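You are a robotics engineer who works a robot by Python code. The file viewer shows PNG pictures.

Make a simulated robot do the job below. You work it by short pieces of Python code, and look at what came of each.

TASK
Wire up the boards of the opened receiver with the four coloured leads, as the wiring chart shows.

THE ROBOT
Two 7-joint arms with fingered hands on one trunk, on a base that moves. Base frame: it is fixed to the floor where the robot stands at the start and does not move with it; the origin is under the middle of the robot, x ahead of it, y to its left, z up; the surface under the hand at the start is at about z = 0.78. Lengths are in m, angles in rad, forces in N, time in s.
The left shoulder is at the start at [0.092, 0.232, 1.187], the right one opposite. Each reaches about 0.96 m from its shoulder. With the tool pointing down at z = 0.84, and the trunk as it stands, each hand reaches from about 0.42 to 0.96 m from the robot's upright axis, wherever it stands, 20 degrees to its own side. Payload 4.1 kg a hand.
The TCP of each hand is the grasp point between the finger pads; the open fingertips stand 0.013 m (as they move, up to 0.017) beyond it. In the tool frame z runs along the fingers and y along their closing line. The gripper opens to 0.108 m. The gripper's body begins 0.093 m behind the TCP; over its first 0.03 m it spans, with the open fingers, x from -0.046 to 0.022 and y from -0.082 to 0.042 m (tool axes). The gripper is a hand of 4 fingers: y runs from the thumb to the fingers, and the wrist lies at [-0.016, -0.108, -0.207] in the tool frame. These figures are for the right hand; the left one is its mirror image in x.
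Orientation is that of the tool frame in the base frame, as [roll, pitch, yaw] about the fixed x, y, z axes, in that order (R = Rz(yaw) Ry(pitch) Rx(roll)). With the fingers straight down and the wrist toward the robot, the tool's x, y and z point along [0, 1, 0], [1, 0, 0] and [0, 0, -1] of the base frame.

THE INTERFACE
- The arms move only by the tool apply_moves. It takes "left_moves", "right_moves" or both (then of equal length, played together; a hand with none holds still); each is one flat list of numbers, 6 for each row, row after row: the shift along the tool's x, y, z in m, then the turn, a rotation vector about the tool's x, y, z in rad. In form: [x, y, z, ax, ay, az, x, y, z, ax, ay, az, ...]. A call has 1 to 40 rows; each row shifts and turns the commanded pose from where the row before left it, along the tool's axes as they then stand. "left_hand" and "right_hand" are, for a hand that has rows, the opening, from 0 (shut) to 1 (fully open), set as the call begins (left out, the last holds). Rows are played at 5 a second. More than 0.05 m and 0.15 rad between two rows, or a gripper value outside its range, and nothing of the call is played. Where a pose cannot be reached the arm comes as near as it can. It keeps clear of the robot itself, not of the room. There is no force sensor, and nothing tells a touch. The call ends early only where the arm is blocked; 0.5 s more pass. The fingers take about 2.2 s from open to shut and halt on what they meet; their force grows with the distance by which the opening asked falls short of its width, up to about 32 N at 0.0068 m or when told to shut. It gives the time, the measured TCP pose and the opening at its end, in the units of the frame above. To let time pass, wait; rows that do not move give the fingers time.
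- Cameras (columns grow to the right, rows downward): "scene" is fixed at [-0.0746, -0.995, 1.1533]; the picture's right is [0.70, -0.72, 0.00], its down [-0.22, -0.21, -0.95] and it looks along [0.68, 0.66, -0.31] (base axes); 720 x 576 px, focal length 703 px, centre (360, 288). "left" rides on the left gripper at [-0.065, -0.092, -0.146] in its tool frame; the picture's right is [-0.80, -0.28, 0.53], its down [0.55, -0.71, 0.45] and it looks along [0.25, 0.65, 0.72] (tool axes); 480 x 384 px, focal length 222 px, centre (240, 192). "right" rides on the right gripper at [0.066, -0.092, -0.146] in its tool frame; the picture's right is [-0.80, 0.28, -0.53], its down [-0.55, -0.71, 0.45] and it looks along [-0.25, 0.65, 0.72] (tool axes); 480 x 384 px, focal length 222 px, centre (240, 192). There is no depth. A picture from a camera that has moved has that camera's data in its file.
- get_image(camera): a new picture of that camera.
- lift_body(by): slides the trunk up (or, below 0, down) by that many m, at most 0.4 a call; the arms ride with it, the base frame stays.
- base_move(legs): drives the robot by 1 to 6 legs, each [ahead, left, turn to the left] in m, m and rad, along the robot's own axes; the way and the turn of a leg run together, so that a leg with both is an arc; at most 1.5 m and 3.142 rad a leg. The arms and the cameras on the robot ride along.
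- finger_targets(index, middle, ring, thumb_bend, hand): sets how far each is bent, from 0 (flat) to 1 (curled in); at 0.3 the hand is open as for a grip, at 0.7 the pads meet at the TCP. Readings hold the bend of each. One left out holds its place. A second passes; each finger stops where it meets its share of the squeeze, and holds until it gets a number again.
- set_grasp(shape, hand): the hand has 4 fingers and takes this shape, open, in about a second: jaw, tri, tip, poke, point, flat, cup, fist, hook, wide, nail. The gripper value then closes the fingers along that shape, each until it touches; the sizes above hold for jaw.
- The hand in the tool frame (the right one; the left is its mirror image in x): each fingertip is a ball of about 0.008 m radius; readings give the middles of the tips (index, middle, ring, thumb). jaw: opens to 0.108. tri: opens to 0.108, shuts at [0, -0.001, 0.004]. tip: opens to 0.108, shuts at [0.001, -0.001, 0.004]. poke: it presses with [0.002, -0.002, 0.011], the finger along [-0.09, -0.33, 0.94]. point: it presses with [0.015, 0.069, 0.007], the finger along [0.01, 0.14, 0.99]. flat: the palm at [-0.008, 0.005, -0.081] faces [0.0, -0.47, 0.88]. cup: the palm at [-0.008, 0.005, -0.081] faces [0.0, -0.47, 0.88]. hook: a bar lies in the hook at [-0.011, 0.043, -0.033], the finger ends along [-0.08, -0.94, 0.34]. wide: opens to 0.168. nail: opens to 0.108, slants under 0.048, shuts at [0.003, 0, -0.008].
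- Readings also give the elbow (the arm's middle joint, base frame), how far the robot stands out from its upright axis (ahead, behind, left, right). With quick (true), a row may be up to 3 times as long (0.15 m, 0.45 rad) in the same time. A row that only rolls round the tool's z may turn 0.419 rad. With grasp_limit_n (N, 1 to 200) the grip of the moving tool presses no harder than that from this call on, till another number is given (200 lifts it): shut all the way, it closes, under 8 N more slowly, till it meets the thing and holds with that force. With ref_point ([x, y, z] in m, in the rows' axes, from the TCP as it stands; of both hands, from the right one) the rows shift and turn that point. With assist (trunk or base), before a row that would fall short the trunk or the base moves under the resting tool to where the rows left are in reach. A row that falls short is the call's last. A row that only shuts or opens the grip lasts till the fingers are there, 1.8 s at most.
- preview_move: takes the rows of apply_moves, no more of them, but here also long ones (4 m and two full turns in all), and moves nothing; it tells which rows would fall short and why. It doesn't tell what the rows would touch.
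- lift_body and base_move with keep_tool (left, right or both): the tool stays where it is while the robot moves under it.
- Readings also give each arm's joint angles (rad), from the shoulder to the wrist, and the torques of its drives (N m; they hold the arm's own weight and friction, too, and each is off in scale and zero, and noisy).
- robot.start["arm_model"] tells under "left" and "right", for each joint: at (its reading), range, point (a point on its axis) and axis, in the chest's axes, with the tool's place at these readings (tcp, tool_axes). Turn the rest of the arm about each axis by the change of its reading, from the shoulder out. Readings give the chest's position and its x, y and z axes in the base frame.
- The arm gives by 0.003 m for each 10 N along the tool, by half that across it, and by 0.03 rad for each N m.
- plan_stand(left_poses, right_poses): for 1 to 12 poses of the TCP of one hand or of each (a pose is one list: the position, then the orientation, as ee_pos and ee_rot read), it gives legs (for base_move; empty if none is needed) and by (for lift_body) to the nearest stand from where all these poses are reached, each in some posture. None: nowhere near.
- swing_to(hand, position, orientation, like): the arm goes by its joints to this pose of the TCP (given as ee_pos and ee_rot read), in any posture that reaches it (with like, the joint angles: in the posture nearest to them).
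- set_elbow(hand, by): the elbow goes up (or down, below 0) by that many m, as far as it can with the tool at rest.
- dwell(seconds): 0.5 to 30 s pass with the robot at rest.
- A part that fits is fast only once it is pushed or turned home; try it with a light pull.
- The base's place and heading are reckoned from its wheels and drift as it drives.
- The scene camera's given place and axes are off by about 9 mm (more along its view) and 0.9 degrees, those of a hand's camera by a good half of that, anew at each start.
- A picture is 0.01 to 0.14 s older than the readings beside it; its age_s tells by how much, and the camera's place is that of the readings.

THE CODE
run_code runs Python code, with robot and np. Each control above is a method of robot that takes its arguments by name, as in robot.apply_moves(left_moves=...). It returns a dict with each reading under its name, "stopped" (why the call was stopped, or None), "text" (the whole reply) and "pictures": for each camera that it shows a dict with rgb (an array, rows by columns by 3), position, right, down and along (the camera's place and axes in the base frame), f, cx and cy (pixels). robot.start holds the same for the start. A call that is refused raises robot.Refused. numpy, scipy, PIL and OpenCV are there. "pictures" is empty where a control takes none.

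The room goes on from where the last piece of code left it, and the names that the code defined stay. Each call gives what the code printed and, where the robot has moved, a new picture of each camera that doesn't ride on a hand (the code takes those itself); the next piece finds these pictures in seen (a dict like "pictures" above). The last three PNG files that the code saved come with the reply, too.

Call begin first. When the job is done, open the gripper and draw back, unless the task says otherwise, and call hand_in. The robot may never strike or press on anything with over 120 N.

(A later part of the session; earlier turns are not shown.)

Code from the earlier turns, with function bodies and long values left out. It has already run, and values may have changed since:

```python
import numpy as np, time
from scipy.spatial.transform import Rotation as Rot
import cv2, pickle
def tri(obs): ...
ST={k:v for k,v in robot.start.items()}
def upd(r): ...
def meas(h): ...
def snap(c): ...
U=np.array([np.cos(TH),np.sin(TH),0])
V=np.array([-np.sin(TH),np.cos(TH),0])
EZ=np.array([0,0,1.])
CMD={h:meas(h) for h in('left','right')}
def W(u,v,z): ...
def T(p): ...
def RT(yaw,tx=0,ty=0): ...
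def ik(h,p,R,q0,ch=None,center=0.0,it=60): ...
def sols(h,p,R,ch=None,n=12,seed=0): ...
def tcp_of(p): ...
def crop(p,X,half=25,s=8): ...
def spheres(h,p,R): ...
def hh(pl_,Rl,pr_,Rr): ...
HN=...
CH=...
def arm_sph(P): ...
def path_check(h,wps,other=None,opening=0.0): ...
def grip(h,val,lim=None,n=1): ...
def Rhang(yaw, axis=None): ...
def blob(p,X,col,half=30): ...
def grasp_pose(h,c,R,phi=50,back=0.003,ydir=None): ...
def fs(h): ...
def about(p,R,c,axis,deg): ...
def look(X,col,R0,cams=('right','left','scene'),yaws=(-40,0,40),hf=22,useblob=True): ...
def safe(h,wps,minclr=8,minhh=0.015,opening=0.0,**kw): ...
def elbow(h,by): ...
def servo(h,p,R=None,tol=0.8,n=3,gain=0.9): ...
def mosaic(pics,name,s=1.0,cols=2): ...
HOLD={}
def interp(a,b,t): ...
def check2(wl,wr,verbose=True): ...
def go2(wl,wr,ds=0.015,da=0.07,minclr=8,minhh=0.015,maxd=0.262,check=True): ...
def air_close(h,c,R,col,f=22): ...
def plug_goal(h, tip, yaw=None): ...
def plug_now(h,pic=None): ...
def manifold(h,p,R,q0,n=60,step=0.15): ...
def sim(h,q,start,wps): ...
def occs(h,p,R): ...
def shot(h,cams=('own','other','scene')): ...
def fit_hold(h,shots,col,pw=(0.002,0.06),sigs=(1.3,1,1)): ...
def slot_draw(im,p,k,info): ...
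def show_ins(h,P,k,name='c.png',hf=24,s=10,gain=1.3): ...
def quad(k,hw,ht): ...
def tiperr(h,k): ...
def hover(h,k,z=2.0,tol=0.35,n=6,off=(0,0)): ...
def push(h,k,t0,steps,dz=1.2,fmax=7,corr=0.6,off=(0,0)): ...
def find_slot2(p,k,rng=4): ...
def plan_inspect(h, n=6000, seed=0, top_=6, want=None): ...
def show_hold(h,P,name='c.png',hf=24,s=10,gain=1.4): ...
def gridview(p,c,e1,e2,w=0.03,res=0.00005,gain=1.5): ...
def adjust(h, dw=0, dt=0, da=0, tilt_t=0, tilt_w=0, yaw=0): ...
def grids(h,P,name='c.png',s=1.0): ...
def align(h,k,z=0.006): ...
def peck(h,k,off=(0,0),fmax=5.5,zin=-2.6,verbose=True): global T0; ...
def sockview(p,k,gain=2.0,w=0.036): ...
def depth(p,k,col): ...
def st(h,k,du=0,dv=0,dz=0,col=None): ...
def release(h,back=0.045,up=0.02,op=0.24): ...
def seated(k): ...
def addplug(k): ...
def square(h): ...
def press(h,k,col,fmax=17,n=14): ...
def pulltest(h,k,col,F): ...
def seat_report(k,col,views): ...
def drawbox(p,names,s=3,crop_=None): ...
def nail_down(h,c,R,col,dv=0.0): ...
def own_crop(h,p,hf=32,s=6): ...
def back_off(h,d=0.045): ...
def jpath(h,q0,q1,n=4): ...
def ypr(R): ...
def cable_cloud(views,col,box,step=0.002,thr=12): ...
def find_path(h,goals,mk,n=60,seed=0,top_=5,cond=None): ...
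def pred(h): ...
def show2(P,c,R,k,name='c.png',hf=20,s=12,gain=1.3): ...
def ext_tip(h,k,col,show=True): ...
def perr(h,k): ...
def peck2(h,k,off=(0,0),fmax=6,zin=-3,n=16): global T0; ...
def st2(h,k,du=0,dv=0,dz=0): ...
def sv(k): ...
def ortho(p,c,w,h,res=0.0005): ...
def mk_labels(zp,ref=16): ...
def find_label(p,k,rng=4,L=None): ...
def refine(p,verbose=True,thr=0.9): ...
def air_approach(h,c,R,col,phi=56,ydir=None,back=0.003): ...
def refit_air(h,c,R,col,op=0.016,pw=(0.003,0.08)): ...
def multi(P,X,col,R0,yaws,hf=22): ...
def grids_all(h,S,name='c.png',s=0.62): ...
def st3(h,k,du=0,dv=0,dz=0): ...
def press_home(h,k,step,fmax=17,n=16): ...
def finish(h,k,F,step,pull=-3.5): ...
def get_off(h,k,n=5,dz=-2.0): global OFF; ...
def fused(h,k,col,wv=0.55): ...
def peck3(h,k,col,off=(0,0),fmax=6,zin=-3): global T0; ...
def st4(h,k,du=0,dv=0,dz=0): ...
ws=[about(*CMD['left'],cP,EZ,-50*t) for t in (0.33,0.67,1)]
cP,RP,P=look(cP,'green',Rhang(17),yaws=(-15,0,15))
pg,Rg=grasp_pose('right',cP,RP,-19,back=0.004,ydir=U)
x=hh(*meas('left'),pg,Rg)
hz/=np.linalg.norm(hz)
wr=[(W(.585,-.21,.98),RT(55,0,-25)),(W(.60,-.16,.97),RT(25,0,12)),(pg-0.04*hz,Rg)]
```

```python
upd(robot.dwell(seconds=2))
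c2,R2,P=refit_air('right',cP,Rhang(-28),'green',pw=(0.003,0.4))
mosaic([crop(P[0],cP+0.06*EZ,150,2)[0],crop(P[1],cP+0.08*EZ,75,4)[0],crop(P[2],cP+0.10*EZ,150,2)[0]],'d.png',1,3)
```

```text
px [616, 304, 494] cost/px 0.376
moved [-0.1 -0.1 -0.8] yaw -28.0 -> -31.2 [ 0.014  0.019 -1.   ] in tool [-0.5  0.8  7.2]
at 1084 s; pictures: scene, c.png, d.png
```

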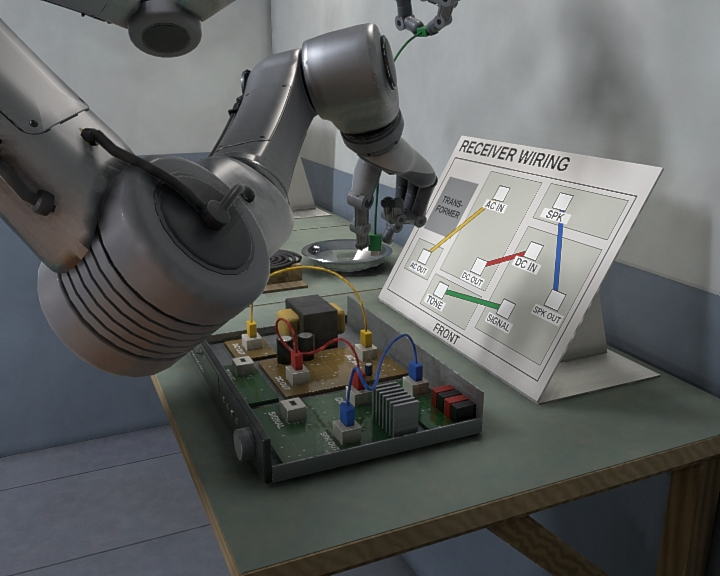

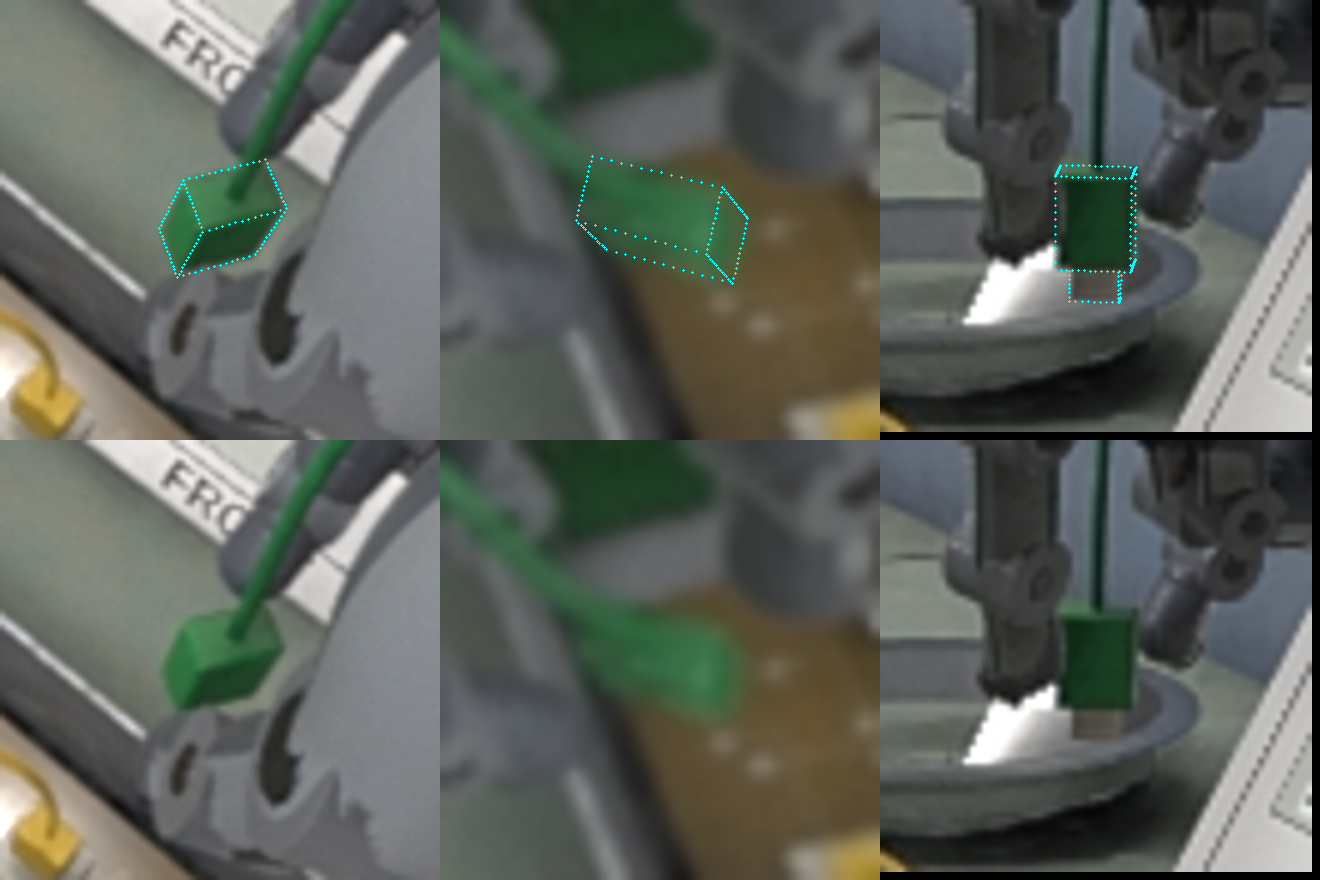

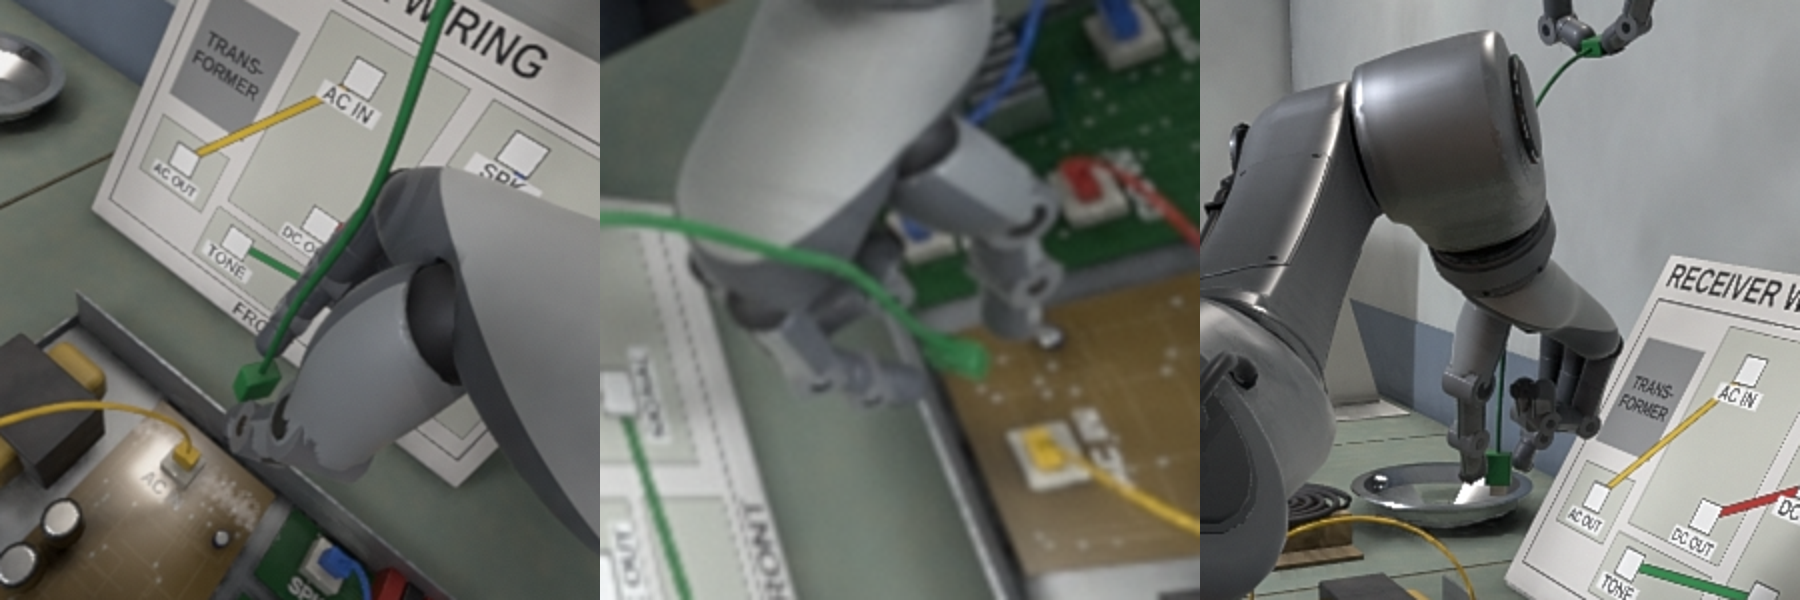

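```python
cP,RP=c2,Rhang(-31.2)
grip('right',0.35,None,4)
pg,Rg=grasp_pose('right',cP,RP,-21,back=0.004,ydir=U)
b=snap('right');refine(b,False);t,Rt=tcp_of(b);d=CMD['right'][0]-t
pm,Rm=grasp_pose('right',cP,Rhang(-7),-22,back=0.004,ydir=U)
safe('right',[(pm+d,Rm),(pg+d,Rg)],ds=0.006,da=0.05,opening=0.02)
b=servo('right',pg,n=2,gain=0.7)
upd(robot.dwell(seconds=1.5))
c2,R2,P=refit_air('right',cP,RP,'green',op=0.03,pw=(0.003,0.4))
```

```text
right gap 0.0343 tips [-0.0009, 0.0262, 0.0047] [-0.0021, -0.0271, 0.0026]
right clear (108.7, 'pACIN', 'thT') hands (0.105, 'ixT', 'palm') joint margin 0.38 [ 0.5  0.1 -0.8  1.8 -0.2 -1.6  1.5]
right uvz [ 0.6537 -0.2108  0.9552] err [ 0.6  2.4 -1.4] deg [ 0.31 -0.09  0.02] gap 0.0343 q [ 0.53  0.2  -0.86  1.83 -0.12 -1.65  1.67]
  to go [ 0.5 -1.6 -0.9]
  to go [-0.3  1.2 -1. ]
  to go [-0.6 -0.   0.2]
px [569, 310, 519] cost/px 0.341
moved [ 0.4  0.6 -0.1] yaw -31.2 -> -30.9 [ 0.028  0.034 -0.999] in tool [ 0.2 -0.3  6.8]
at 1094 s; pictures: scene, c.png
```

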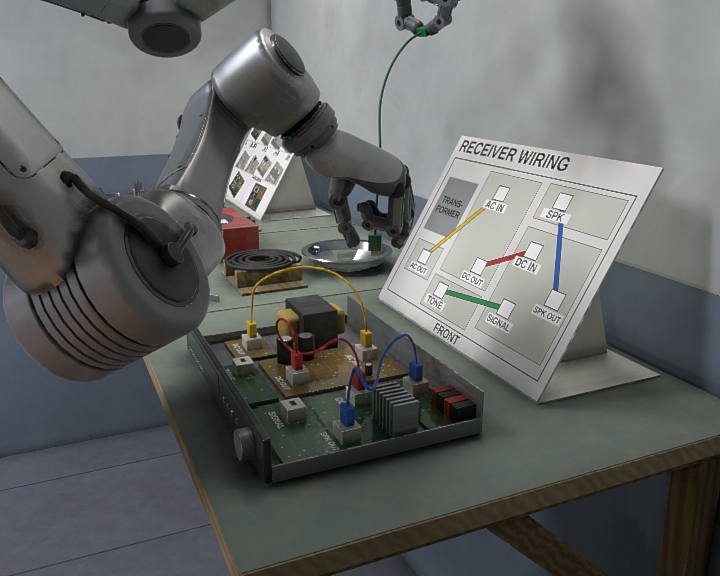

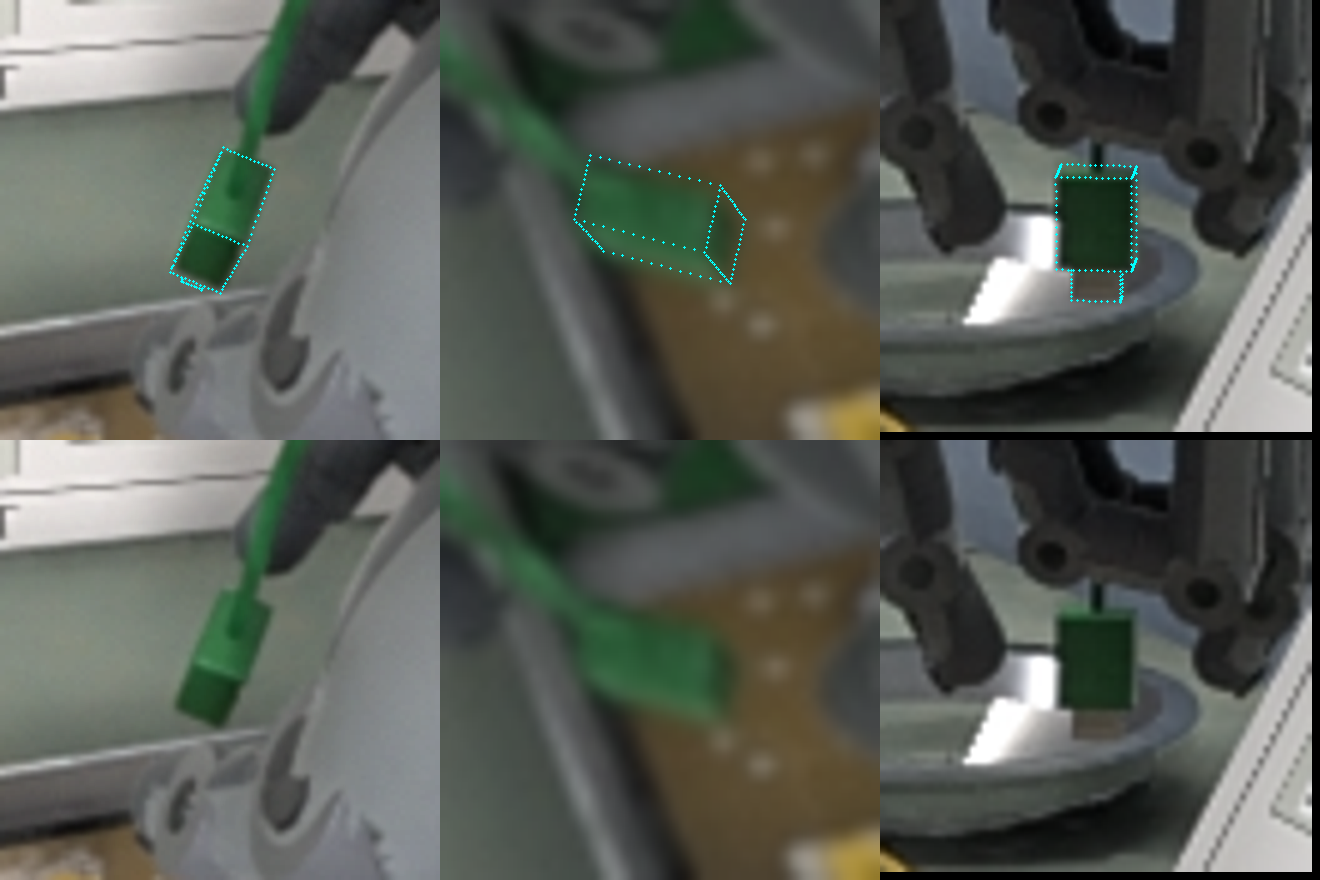

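```python
cP=c2
grip('right',0.23,None,4)
air_close('right',cP,RP,'green');print(ST['left_finger_gap'],ST['right_finger_gap'],HOLD['right'][0])
```

```text
right gap 0.0223 tips [-0.0008, 0.0196, 0.005] [-0.0009, -0.0214, 0.0028]
right gap 0.0082 tips [0.0011, 0.0126, 0.0047] [-0.0001, -0.0161, 0.0035]
right gap 0.0072 tips [0.0011, 0.0126, 0.0047] [0.0002, -0.0148, 0.0026]
0.0116 0.0072 [ 0.0004 -0.0003  0.0067]
at 1099 s; pictures: scene, c.png
```

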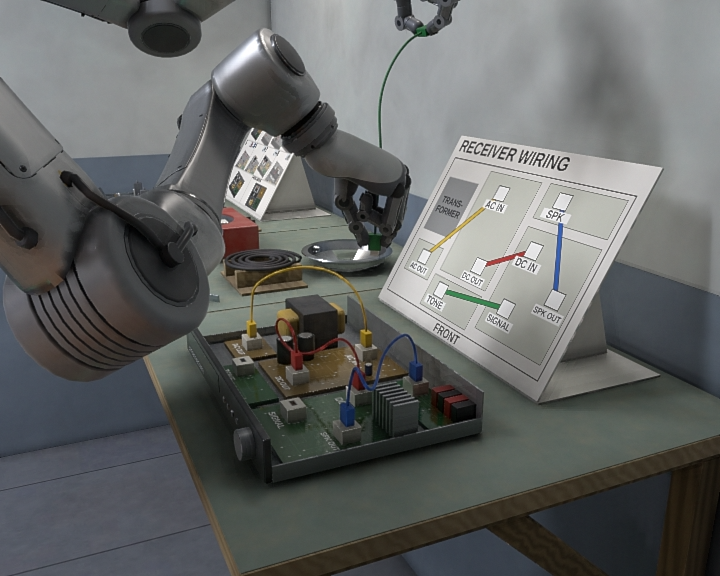

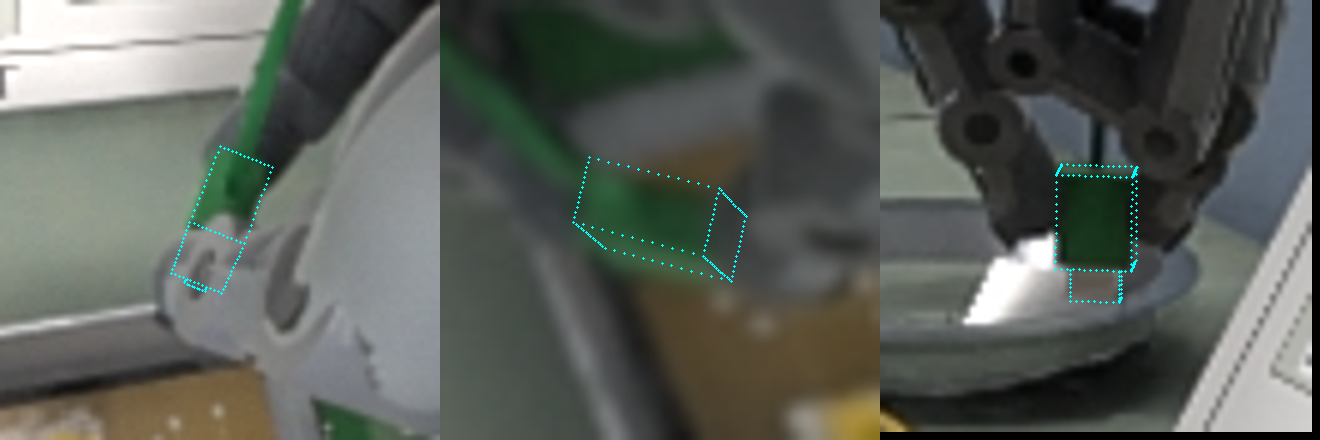

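```python
wl=[(W(.69,-.10,1.13),RT(-55,0,10)),(W(.66,-.07,1.04),RT(-40,0,5)),(W(.68,-.13,.99),RT(-35,0,-5)),(W(.68,-.195,.96),RT(-30,0,-15))]
wr=[(W(.66,-.25,.98),RT(20,0,15)),(W(.70,-.27,1.07),RT(70,0,-20)),(W(.73,-.27,1.14),RT(88,0,-52)),(W(.74,-.25,1.18),RT(90,0,-62))]
for n in (1,2,3,4): print(check2(wl[:n],wr[:n]))
for h,w in (('left',wl),('right',wr)): print(sim(h,ST[h+'_joint angles'],CMD[h],w))
cH=W(.655,-.25,.955)
for yaw in (-130,-110,-90,-60,-30,0,20,40):
    pg,Rg=grasp_pose('left',cH,Rhang(yaw),-19,ydir=W(np.cos(np.radians(yaw)),np.sin(np.radians(yaw)),0))
    x=hh(pg,Rg,*wr[-1]);s=sols('left',pg,Rg,n=10)
    print(yaw,(x[0],HN[x[1]],HN[x[2]]),[(round(m,2),q.round(1)) for m,q,_ in s][:2])
```

```text
clear {'left': (230.2, 'chart', 'rPIP'), 'right': (109.1, 'pACIN', 'thT')} hands (0.111, 'ixDIP', 'palm') arms 0.111 max dist 0.239 margins {'left': 0.52, 'right': 0.41} [ 0.9  0.7 -0.6  2.   1.  -1.4  0.1] [ 0.7  0.6 -0.8  1.9  0.6 -1.2  0.9]
(109.1, 0.111, np.float64(0.40638759462422036), np.float64(0.23901873593760367))
clear {'left': (185.6, 'trafo', 'thT'), 'right': (109.1, 'pACIN', 'thT')} hands (0.064, 'ixMCP', 'ixMCP') arms 0.064 max dist 0.239 margins {'left': 0.46, 'right': 0.41} [ 0.7  0.7 -0.6  2.1  0.7 -1.4  0.3] [ 1.   0.8 -1.   2.   0.9 -1.1  0. ]
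(109.1, 0.064, np.float64(0.40638759462422036), np.float64(0.23901873593760367))
clear {'left': (138.7, 'trafo', 'thT'), 'right': (109.1, 'pACIN', 'thT')} hands (0.064, 'ixMCP', 'ixMCP') arms 0.064 max dist 0.239 margins {'left': 0.46, 'right': 0.41} [ 0.7  0.5 -0.7  1.9  0.7 -1.3  0.4] [ 1.   0.9 -1.   2.1  0.5 -0.8 -0.3]
(109.1, 0.064, np.float64(0.40638759462422036), np.float64(0.23901873593760367))
clear {'left': (111.2, 'pACIN', 'thT'), 'right': (109.1, 'pACIN', 'thT')} hands (0.064, 'ixMCP', 'ixMCP') arms 0.064 max dist 0.239 margins {'left': 0.46, 'right': 0.41} [ 0.7  0.4 -0.7  1.7  0.7 -1.2  0.5] [ 1.   0.8 -1.   2.1  0.4 -0.8 -0.3]
(109.1, 0.064, np.float64(0.40638759462422036), np.float64(0.23901873593760367))
(0.46, array([ 0.65,  0.38, -0.68,  1.75,  0.69, -1.24,  0.51]), array([0.37, 0.13, 1.06]))
(0.39, array([ 0.96,  0.82, -1.01,  2.06,  0.38, -0.81, -0.3 ]), array([ 0.42, -0.66,  1.21]))
-130 (np.float64(-0.014), 'wrist', 'ixT') []
-110 (np.float64(-0.0), 'wrist', 'ixDIP') [(np.float64(0.53), array([ 1.3,  0.2, -1.1,  0.9,  1.9, -1.5, -1.1])), (np.float64(0.43), array([ 1.4,  0.2, -1.8,  0.5, -0.5,  1.4,  1.6]))]
-90 (np.float64(0.012), 'wrist', 'ixPIP') [(np.float64(0.78), array([ 1.2,  0.4, -1.1,  1.2,  1.8, -1.2, -0.6])), (np.float64(0.78), array([ 1.3,  0.4, -1.6,  0.8, -0.7,  1.1,  2. ]))]
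-60 (np.float64(0.032), 'wrist', 'ixP') [(np.float64(0.94), array([ 1.1,  0.6, -1.2,  1.6,  1.4, -0.9,  0.1])), (np.float64(0.62), array([ 1.4,  0.6, -1.9,  1.3, -0.4,  0.4,  2.3]))]
-30 (np.float64(0.04), 'wrist', 'ixMCP') [(np.float64(0.72), array([ 1. ,  0.6, -1.2,  1.8,  0.8, -0.9,  1. ])), (np.float64(0.64), array([ 1.4,  0.7, -1.7,  1.4, -1.8,  0.4, -2.4]))]
0 (np.float64(0.056), 'wrist', 'ixMCP') [(np.float64(0.66), array([ 0.9,  0.5, -1.2,  1.9,  0.4, -1.2,  1.6])), (np.float64(0.45), array([ 1.4,  0.6, -1.6,  1.6, -2.4,  0.9, -1.3]))]
20 (np.float64(0.041), 'cam', 'cam') [(np.float64(0.5), array([ 0.9,  0.4, -1.2,  1.8,  0.2, -1.5,  2. ])), (np.float64(0.5), array([ 1.6,  0.5, -1.8,  1.6, -2.4,  1.1, -0.8]))]
40 (np.float64(0.028), 'cam', 'cam') [(np.float64(0.67), array([ 1.7,  0.3, -1.9,  1.5, -2.2,  1.3, -0.5])), (np.float64(0.3), array([ 1.1,  0.4, -1.5,  1.8,  0.4, -1.7,  2.5]))]
at 1099 s; pictures: none, as the robot has not moved
```

```python
go2(wl,wr,ds=0.012,da=0.06)
P=[snap('left'),snap('right')]
mosaic([p['rgb'] for p in P],'c.png',1.5,2)
```

```text
clear {'left': (111.2, 'pACIN', 'thT'), 'right': (109.1, 'pACIN', 'thT')} hands (0.064, 'ixMCP', 'ixMCP') arms 0.064 max dist 0.239 margins {'left': 0.46, 'right': 0.41} [ 0.7  0.4 -0.7  1.7  0.7 -1.2  0.5] [ 1.   0.8 -1.   2.1  0.4 -0.8 -0.3]
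left uvz [ 0.68   -0.1939  0.9598] err [ 0.   1.1 -0.2] deg [-0.43  0.08  0.03] gap 0.0108 q [ 0.64  0.39 -0.67  1.76  0.69 -1.24  0.51]
right uvz [ 0.74   -0.2498  1.1795] err [-0.   0.2 -0.5] deg [0.18 0.18 0.24] gap 0.0072 q [ 0.97  0.81 -1.02  2.07  0.38 -0.81 -0.3 ]
at 1112 s; pictures: scene, c.png
```

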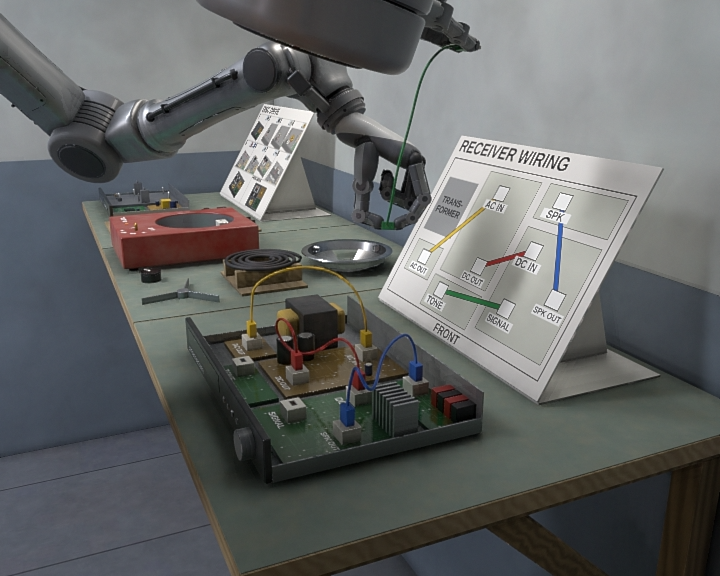

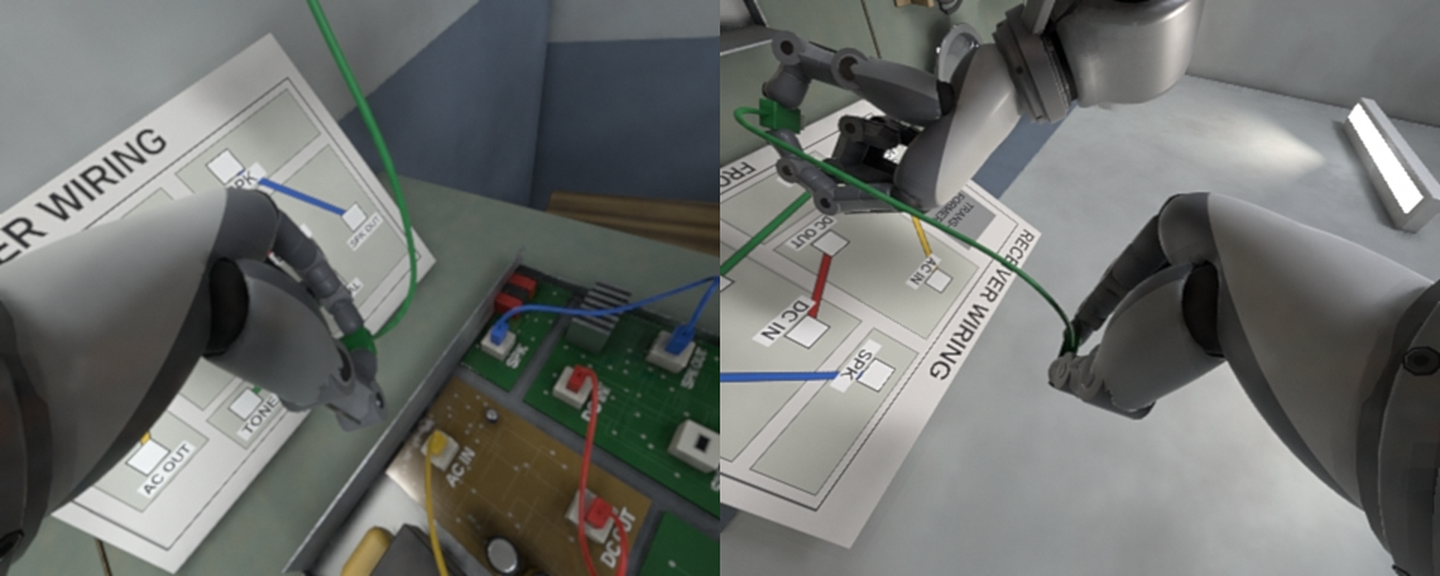

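```python
grip('left',0.4,None,6)
p,R=CMD['left']
safe('left',[(p+0.035*V+0.015*U+0.005*EZ,R)],ds=0.008,opening=0.03)
upd(robot.set_grasp(shape='tip',hand='left'));grip('left',0.36,None,4)
upd(robot.dwell(seconds=5))
P=[snap('left'),snap('right'),snap('scene')]
print(refine(P[0],False),refine(P[1],False))
mosaic([p['rgb'] for p in P[:2]],'c.png',1.5,2)
```

```text
left gap 0.0429 tips [-0.0013, 0.0288, -0.0069] [0.0016, -0.0304, -0.0089]
left clear (111.7, 'pACIN', 'thT') hands (0.069, 'wrist', 'ixMCP') joint margin 0.77 [ 0.7  0.4 -0.6  1.7  0.8 -1.2  0.5]
left uvz [ 0.6958 -0.1562  0.9644] err [ 0.8  3.8 -0.6] deg [-0.43  0.08  0.03] gap 0.043 q [ 0.65  0.45 -0.63  1.74  0.77 -1.23  0.45]
left gap 0.0391 tips [0.0, 0.0274, 0.0039] [0.0017, -0.0284, 0.0031]
2 0
at 1126 s; pictures: scene, c.png
```

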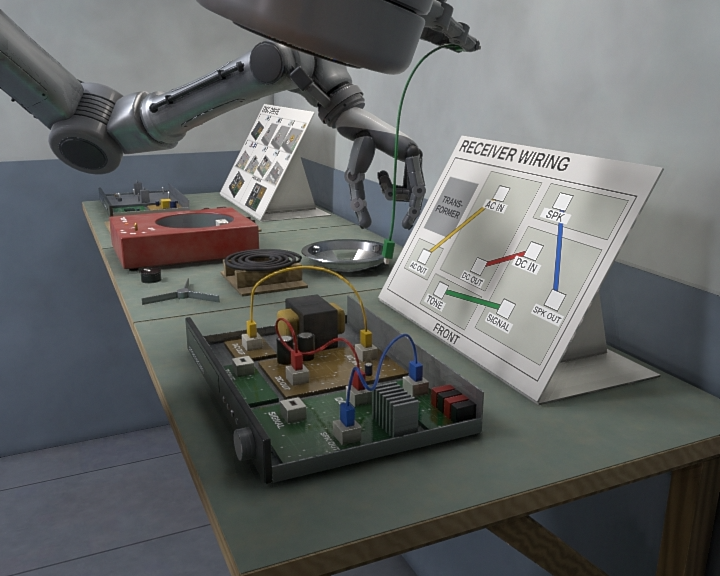

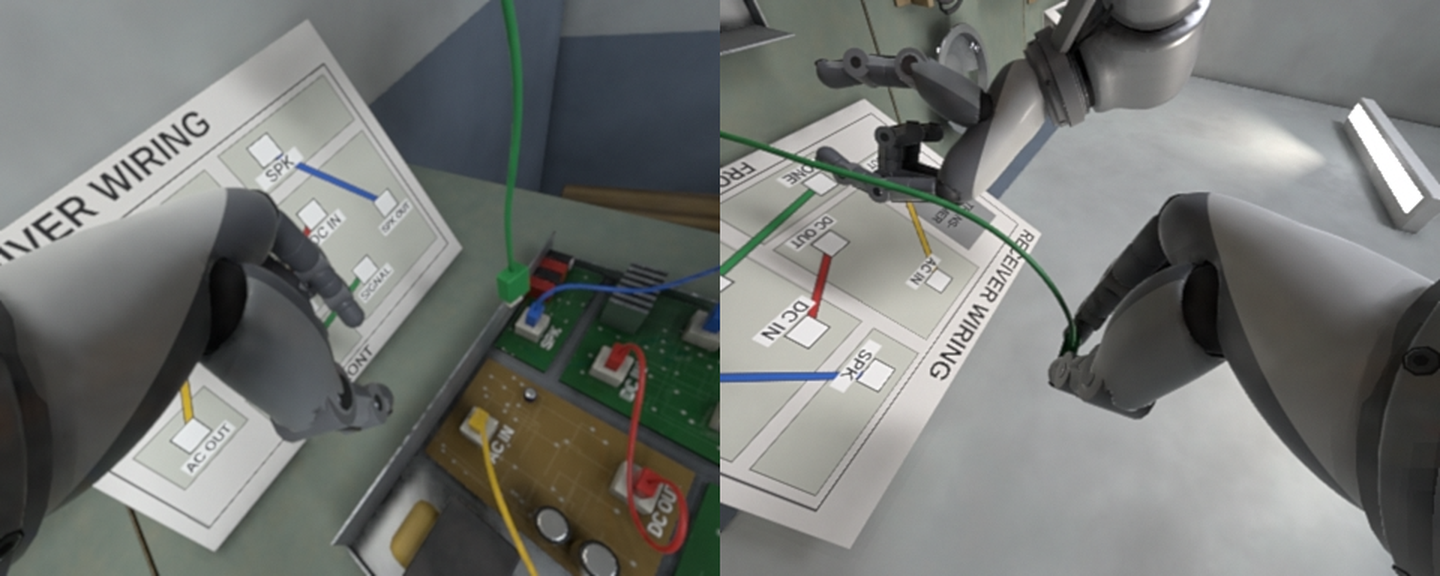

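```python
X,r=tri([(P[0],513/1.5,282/1.5),(P[2],388,250)]);print(T(X),r)
cP,RP=multi([P[0],P[2]],X,'green',Rhang(90),(-60,-30,0,30,60,90))
```

```text
[ 0.655  -0.2461  0.9477] [array([0.5, 0.5]), array([ 0.5, -0.3])]
   [ 0.6552 -0.2448  0.9474] yaw 153.7 [ 0.087  0.012 -0.996] cost 0.675
   [ 0.6533 -0.2457  0.9484] yaw 121.6 [ 0.11   0.064 -0.992] cost 0.640
   [ 0.6551 -0.2456  0.9483] yaw 76.7 [-0.126  0.05  -0.991] cost 0.249
   [ 0.6557 -0.2462  0.9476] yaw 58.3 [-0.113  0.015 -0.994] cost 0.518
   [ 0.6549 -0.2448  0.948 ] yaw 44.1 [-0.045  0.032 -0.998] cost 0.566
   [ 0.655  -0.2439  0.947 ] yaw 27.8 [ 0.165 -0.055 -0.985] cost 0.648
at 1126 s; pictures: c.png
```

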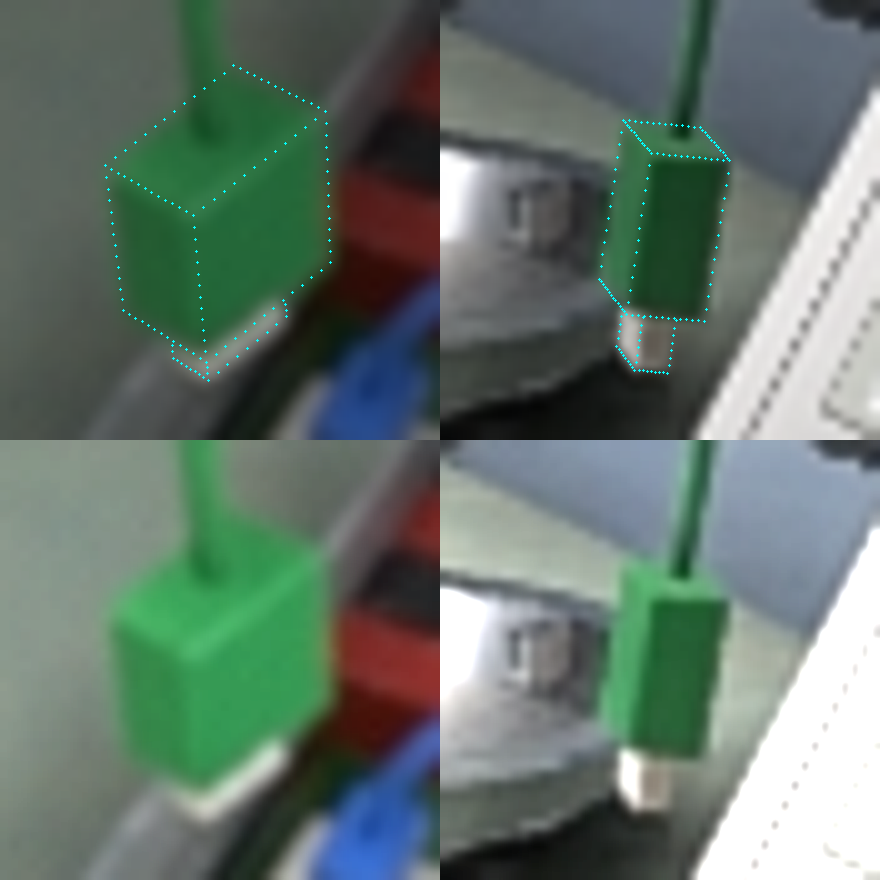

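```python
pg,Rg=grasp_pose('left',cP,RP,-18,back=0.004);print(T(pg),ypr(Rg),[(round(m,2),q.round(1)) for m,q,_ in sols('left',pg,Rg,n=10)][:2])
hz=Rg[:,2].copy();hz[2]=0;hz/=np.linalg.norm(hz)
for d in (-30,-45,-60):
    ws=[about(*CMD['right'],cP,EZ,d*t) for t in (0.33,0.67,1)]
    x=hh(pg,Rg,*ws[-1]);x2=hh(pg-0.04*hz,Rg,*ws[-1])
    q,e,m,J=ik('left',pg,Rg,[1.2,0.4,-1.1,1.2,1.8,-1.2,-0.8]);A,ra=arm_sph(J);m_,qr,el=sim('right',ST['right_joint angles'],CMD['right'],ws)
    Jr=ik('right',*ws[-1],qr)[3];B,rb=arm_sph(Jr);C,rc=spheres('right',*ws[-1]);B=np.vstack([B,C]);rb=np.r_[rb,rc]
    print(d,T(ws[-1][0]).round(3),m_,qr,el,(x[0],HN[x[1]],HN[x[2]]),x2[0],'forearm',(np.linalg.norm(A[:,None]-B[None],axis=2)-ra[:,None]-rb[None]).min().round(3))
```

```text
[ 0.6578 -0.2463  0.9546] [-103.3    1.1  -25.7] [(np.float64(0.46), array([ 1.3,  0.1, -1. ,  0.7,  1.9, -1.5, -1. ])), (np.float64(0.15), array([ 1.3,  0.1, -2.3,  0.2,  0. ,  1.6,  1.6]))]
-30 [ 0.726 -0.292  1.18 ] 0.43 [ 0.94  0.64 -1.01  2.08  0.05 -1.41 -0.01] [ 0.43 -0.6   1.17] (np.float64(0.038), 'wrist', 'ixPIP') 0.059 forearm 0.035
-45 [ 0.712 -0.309  1.18 ] 0.31 [ 0.96  0.54 -1.03  2.04 -0.05 -1.69  0.09] [ 0.45 -0.57  1.16] (np.float64(0.05), 'wrist', 'ixPIP') 0.068 forearm 0.038
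-60 [ 0.694 -0.321  1.18 ] 0.06 [ 0.99  0.44 -1.04  1.96 -0.13 -1.95  0.17] [ 0.45 -0.53  1.16] (np.float64(0.058), 'wrist', 'ixP') 0.076 forearm 0.044
at 1126 s; pictures: none, as the robot has not moved
```

```python
ws=[about(*CMD['right'],cP,EZ,-38*t) for t in (0.33,0.67,1)]
ws=[(p-0.04*U*t,R) for (p,R),t in zip(ws,(0.33,0.67,1))]
safe('right',ws,ds=0.006,da=0.04)
upd(robot.dwell(seconds=4))
P=[snap('left'),snap('scene')];print(refine(P[0],False))
X,r=tri([(p,*blob(p,cP-0.04*U,'green')) for p in P]);print(T(X),r)
cP,RP=multi(P,X,'green',Rhang(77),(-60,-30,0,30,60,90))
```

```text
right clear (220.9, 'chart', 'ixT') hands (0.089, 'cam', 'ixMCP') joint margin 0.33 [ 0.9  0.6 -1.   2.2 -0.  -1.7  0.1]
right uvz [ 0.6788 -0.3005  1.18  ] err [-0.5  0.8  0. ] deg [0.25 0.25 0.23] gap 0.0071 q [ 0.93  0.59 -1.05  2.19 -0.03 -1.68  0.07]
2
[ 0.6167 -0.2461  0.9481] [array([1. , 0.9]), array([ 0.8, -0.3])]
   [ 0.6161 -0.2463  0.9472] yaw 154.9 [-0.065  0.007 -0.998] cost 0.525
   [ 0.6162 -0.2471  0.9477] yaw 91.9 [ 0.027  0.036 -0.999] cost 0.564
   [ 0.6172 -0.2465  0.9483] yaw 77.2 [-0.094  0.09  -0.991] cost 0.592
   [ 0.6161 -0.2465  0.9483] yaw 38.7 [-0.044  0.141 -0.989] cost 0.392
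   [ 0.6162 -0.2468  0.9483] yaw 39.0 [-0.052  0.171 -0.984] cost 0.436
   [ 0.6161 -0.2463  0.9472] yaw -25.1 [-0.062  0.022 -0.998] cost 0.517
at 1134 s; pictures: scene, c.png
```

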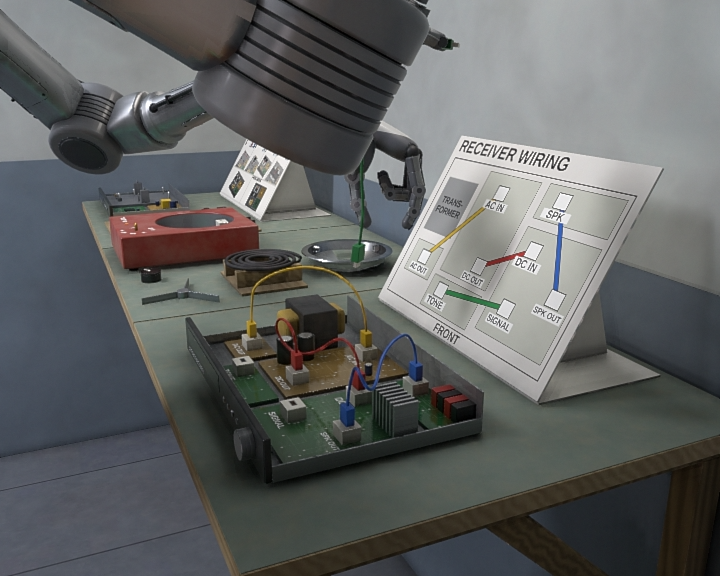

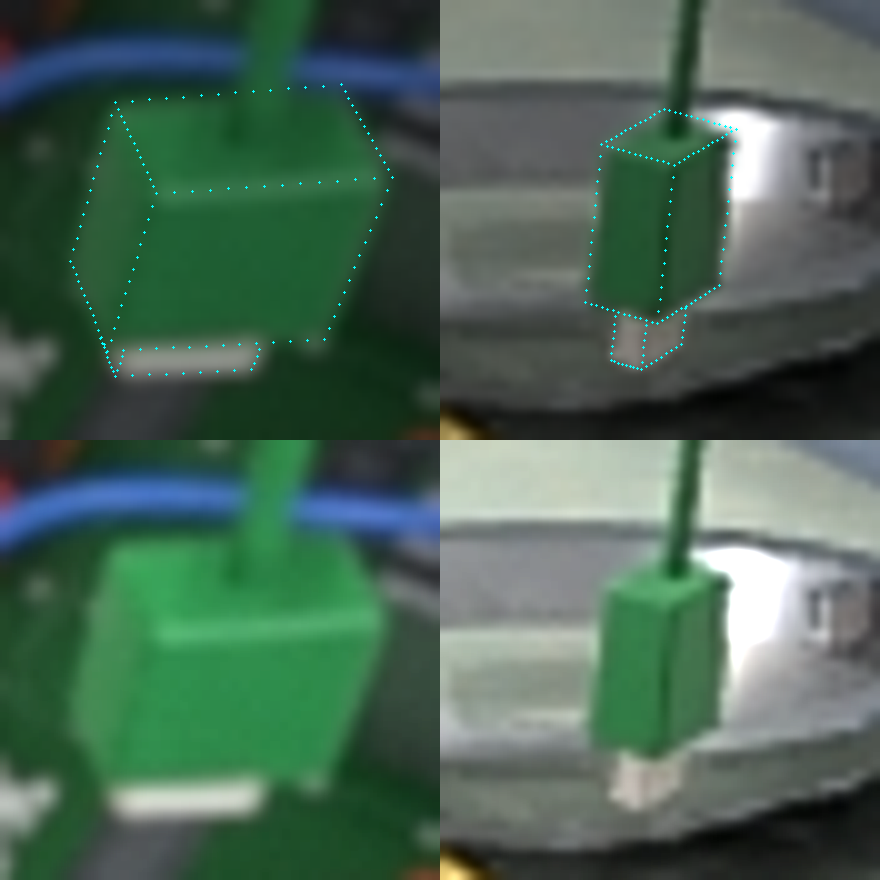

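```python
ws=[about(*CMD['right'],cP,EZ,76*t) for t in (0.25,0.5,0.75,1)]
print(ypr(ws[-1][1]),T(ws[-1][0]))
safe('right',ws,ds=0.006,da=0.04)
upd(robot.dwell(seconds=4))
P=[snap('left'),snap('scene')];print(refine(P[0],False))
X,r=tri([(p,*blob(p,cP,'green')) for p in P]);print(T(X),r)
cP,RP=multi(P,X,'green',Rhang(77),(-60,-38,-15,10,38,65,90))
```

```text
[128.   0. -62.] [ 0.6846 -0.1985  1.18  ]
right clear (251.7, 'chart', 'thT') hands (0.058, 'cam', 'ixPIP') joint margin 0.30 [ 1.7  1.  -1.9  2.   1.2  0.2 -0.9]
right uvz [ 0.6859 -0.1968  1.1789] err [ 1.3  1.7 -1.1] deg [ 0.01  0.23 -0.1 ] gap 0.0072 q [ 1.7   1.   -1.9   2.04  1.26  0.18 -0.92]
2
[ 0.616  -0.2444  0.9464] [array([0.4, 0.4]), array([ 0.3, -0.2])]
   [ 0.6157 -0.2442  0.9461] yaw 114.1 [-0.116 -0.033 -0.993] cost 0.275
   [ 0.6157 -0.2443  0.9462] yaw 113.7 [-0.12  -0.024 -0.993] cost 0.289
   [ 0.6157 -0.2444  0.9462] yaw 113.1 [-0.122 -0.02  -0.992] cost 0.290
   [ 0.616  -0.2445  0.9461] yaw 103.6 [-0.166 -0.086 -0.982] cost 0.388
   [ 0.6172 -0.2419  0.9449] yaw 28.6 [-0.124 -0.033 -0.992] cost 0.488
   [ 0.6169 -0.2423  0.9451] yaw 25.0 [-0.167 -0.13  -0.977] cost 0.485
   [ 0.6157 -0.2447  0.9456] yaw -6.6 [-0.107 -0.03  -0.994] cost 0.508
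at 1147 s; pictures: scene, c.png
```

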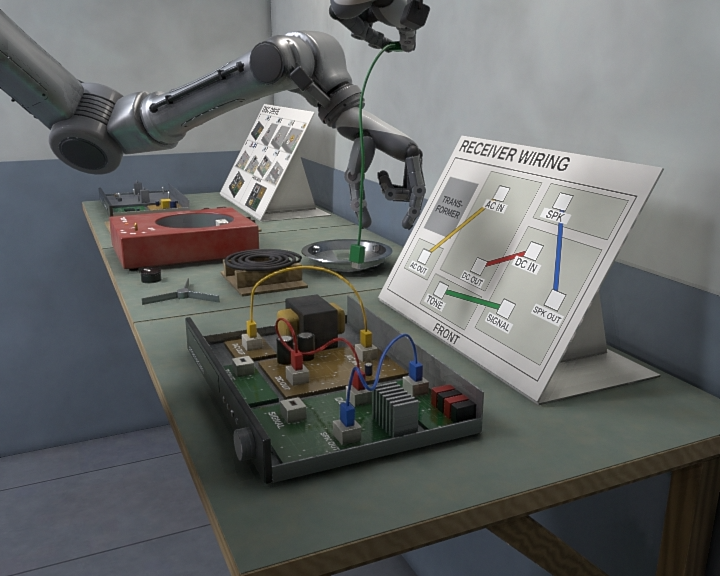

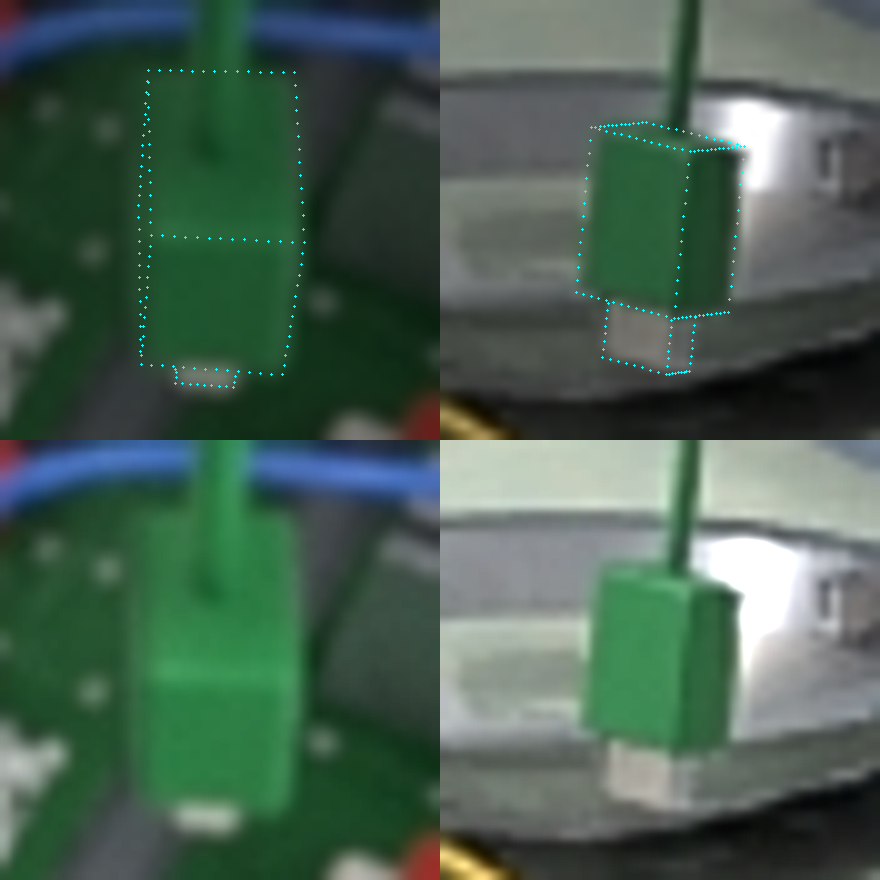

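```python
def pair_clear(pl,Rl,ql,pr,Rr_,qr):
    S={}
    for h,p,R,q in (('left',pl,Rl,ql),('right',pr,Rr_,qr)):
        J=ik(h,p,R,q)[3];A,ra=arm_sph(J);C,rc=spheres(h,p,R);S[h]=(np.vstack([A,C]),np.r_[ra,rc])
    return (np.linalg.norm(S['left'][0][:,None]-S['right'][0][None],axis=2)-S['left'][1][:,None]-S['right'][1][None]).min().round(3)
cH=W(.63,-.245,.95)
for yaw in (105,118,128):
    for ty,off,drop in ((-85,0.07,0.242),(-100,0.058,0.252)):
        a=np.radians(yaw-90);w=(cH+W(off*np.cos(a),off*np.sin(a),drop),RT(yaw,0,ty))
        m_,qr,el=sim('right',ST['right_joint angles'],CMD['right'],[w])
        D=Rot.from_rotvec(EZ*np.radians(yaw-128)).as_matrix()
        pg,Rg=grasp_pose('left',cH,D@RP,-18,back=0.004);hz=Rg[:,2].copy();hz[2]=0;hz/=np.linalg.norm(hz)
        ml,ql,_=sim('left',ST['left_joint angles'],CMD['left'],[(pg-0.04*hz,Rg),(pg,Rg)])
        print(yaw,ty,m_,qr,el,'| left',ml,ql.round(1),pair_clear(pg,Rg,ql,*w,qr),pair_clear(pg-0.04*hz,Rg,ql,*w,qr))
```

```text
105 -85 0.39 [ 0.63  0.69 -0.8   2.12  0.27 -0.49 -0.84] [ 0.35 -0.65  1.1 ] | left 0.49 [ 1.   0.3 -0.7  1.2  1.5 -1.5 -0.6] 0.027 0.046
105 -100 0.38 [ 0.46  0.56 -0.7   2.09  0.17 -0.29 -1.1 ] [ 0.31 -0.62  1.04] | left 0.49 [ 1.   0.3 -0.7  1.2  1.5 -1.5 -0.6] 0.04 0.052
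118 -85 0.42 [ 0.76  0.84 -0.92  2.09  0.67 -0.24 -1.06] [ 0.37 -0.68  1.16] | left 0.6 [ 0.9  0.3 -0.7  1.4  1.4 -1.4 -0.3] 0.027 0.046
118 -100 0.41 [ 0.61  0.76 -0.84  2.07  0.61 -0.06 -1.3 ] [ 0.34 -0.67  1.11] | left 0.6 [ 0.9  0.3 -0.7  1.4  1.4 -1.4 -0.3] 0.04 0.052
128 -85 0.44 [ 1.16  1.03 -1.36  2.07  1.31  0.14 -1.48] [ 0.41 -0.7   1.3 ] | left 0.68 [ 0.8  0.3 -0.7  1.5  1.3 -1.3 -0.1] 0.027 0.046
128 -100 0.42 [ 1.02  1.   -1.33  2.05  1.16  0.35 -1.6 ] [ 0.4  -0.7   1.26] | left 0.68 [ 0.8  0.3 -0.7  1.5  1.3 -1.3 -0.1] 0.04 0.052
at 1147 s; pictures: none, as the robot has not moved
```

```python
a=np.radians(38);w=(cH+W(0.058*np.cos(a),0.058*np.sin(a),0.252),RT(128,0,-100))
safe('right',[w],ds=0.006,da=0.04)
upd(robot.dwell(seconds=4))
P=[snap('left'),snap('scene')];print(refine(P[0],False))
mosaic([P[0]['rgb']],'d.png',1.5,1)
def green_px(p,X,hf=30):
    im,(x0,y0,s)=crop(p,X,hf,1);ch=im.astype(float)@CH['green'];ch=cv2.GaussianBlur(ch,(0,0),3);j=np.unravel_index(ch.argmax(),ch.shape);return x0+j[1]+.5,y0+j[0]+.5
uv=[green_px(p,cH) for p in P];print(uv)
X,r=tri([(p,*q) for p,q in zip(P,uv)]);print(T(X),r)
cP,RP=multi(P,X,'green',Rhang(114),(-60,-30,0,30,60,90))
```

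```text
right clear (256.2, 'pSPK', 'cam') hands (0.058, 'cam', 'ixPIP') joint margin 0.42 [ 1.   1.  -1.3  2.1  1.2  0.4 -1.6]
right uvz [ 0.6757 -0.2075  1.2012] err [ 0.   1.8 -0.8] deg [0.35 0.12 0.25] gap 0.0071 q [ 0.93  0.97 -1.22  2.05  1.02  0.28 -1.51]
2
[(np.float64(360.5), np.float64(212.5)), (np.float64(367.5), np.float64(253.5))]
[ 0.6335 -0.235   0.9429] [array([0.3, 0.3]), array([ 0.3, -0.2])]
   [ 0.6333 -0.2363  0.9419] yaw 171.8 [-0.123  0.077 -0.989] cost 0.813
   [ 0.634  -0.2342  0.9413] yaw 119.9 [-0.067 -0.027 -0.997] cost 0.487
   [ 0.6338 -0.2345  0.9415] yaw 116.3 [-0.113 -0.041 -0.993] cost 0.450
   [ 0.6339 -0.2344  0.9415] yaw 112.0 [-0.159 -0.059 -0.985] cost 0.458
   [ 0.6344 -0.2324  0.9413] yaw 34.1 [-0.124 -0.092 -0.988] cost 0.841
   [ 0.6338 -0.2354  0.9419] yaw 17.4 [-0.122  0.097 -0.988] cost 0.851
at 1155 s; pictures: scene, d.png, c.png
```

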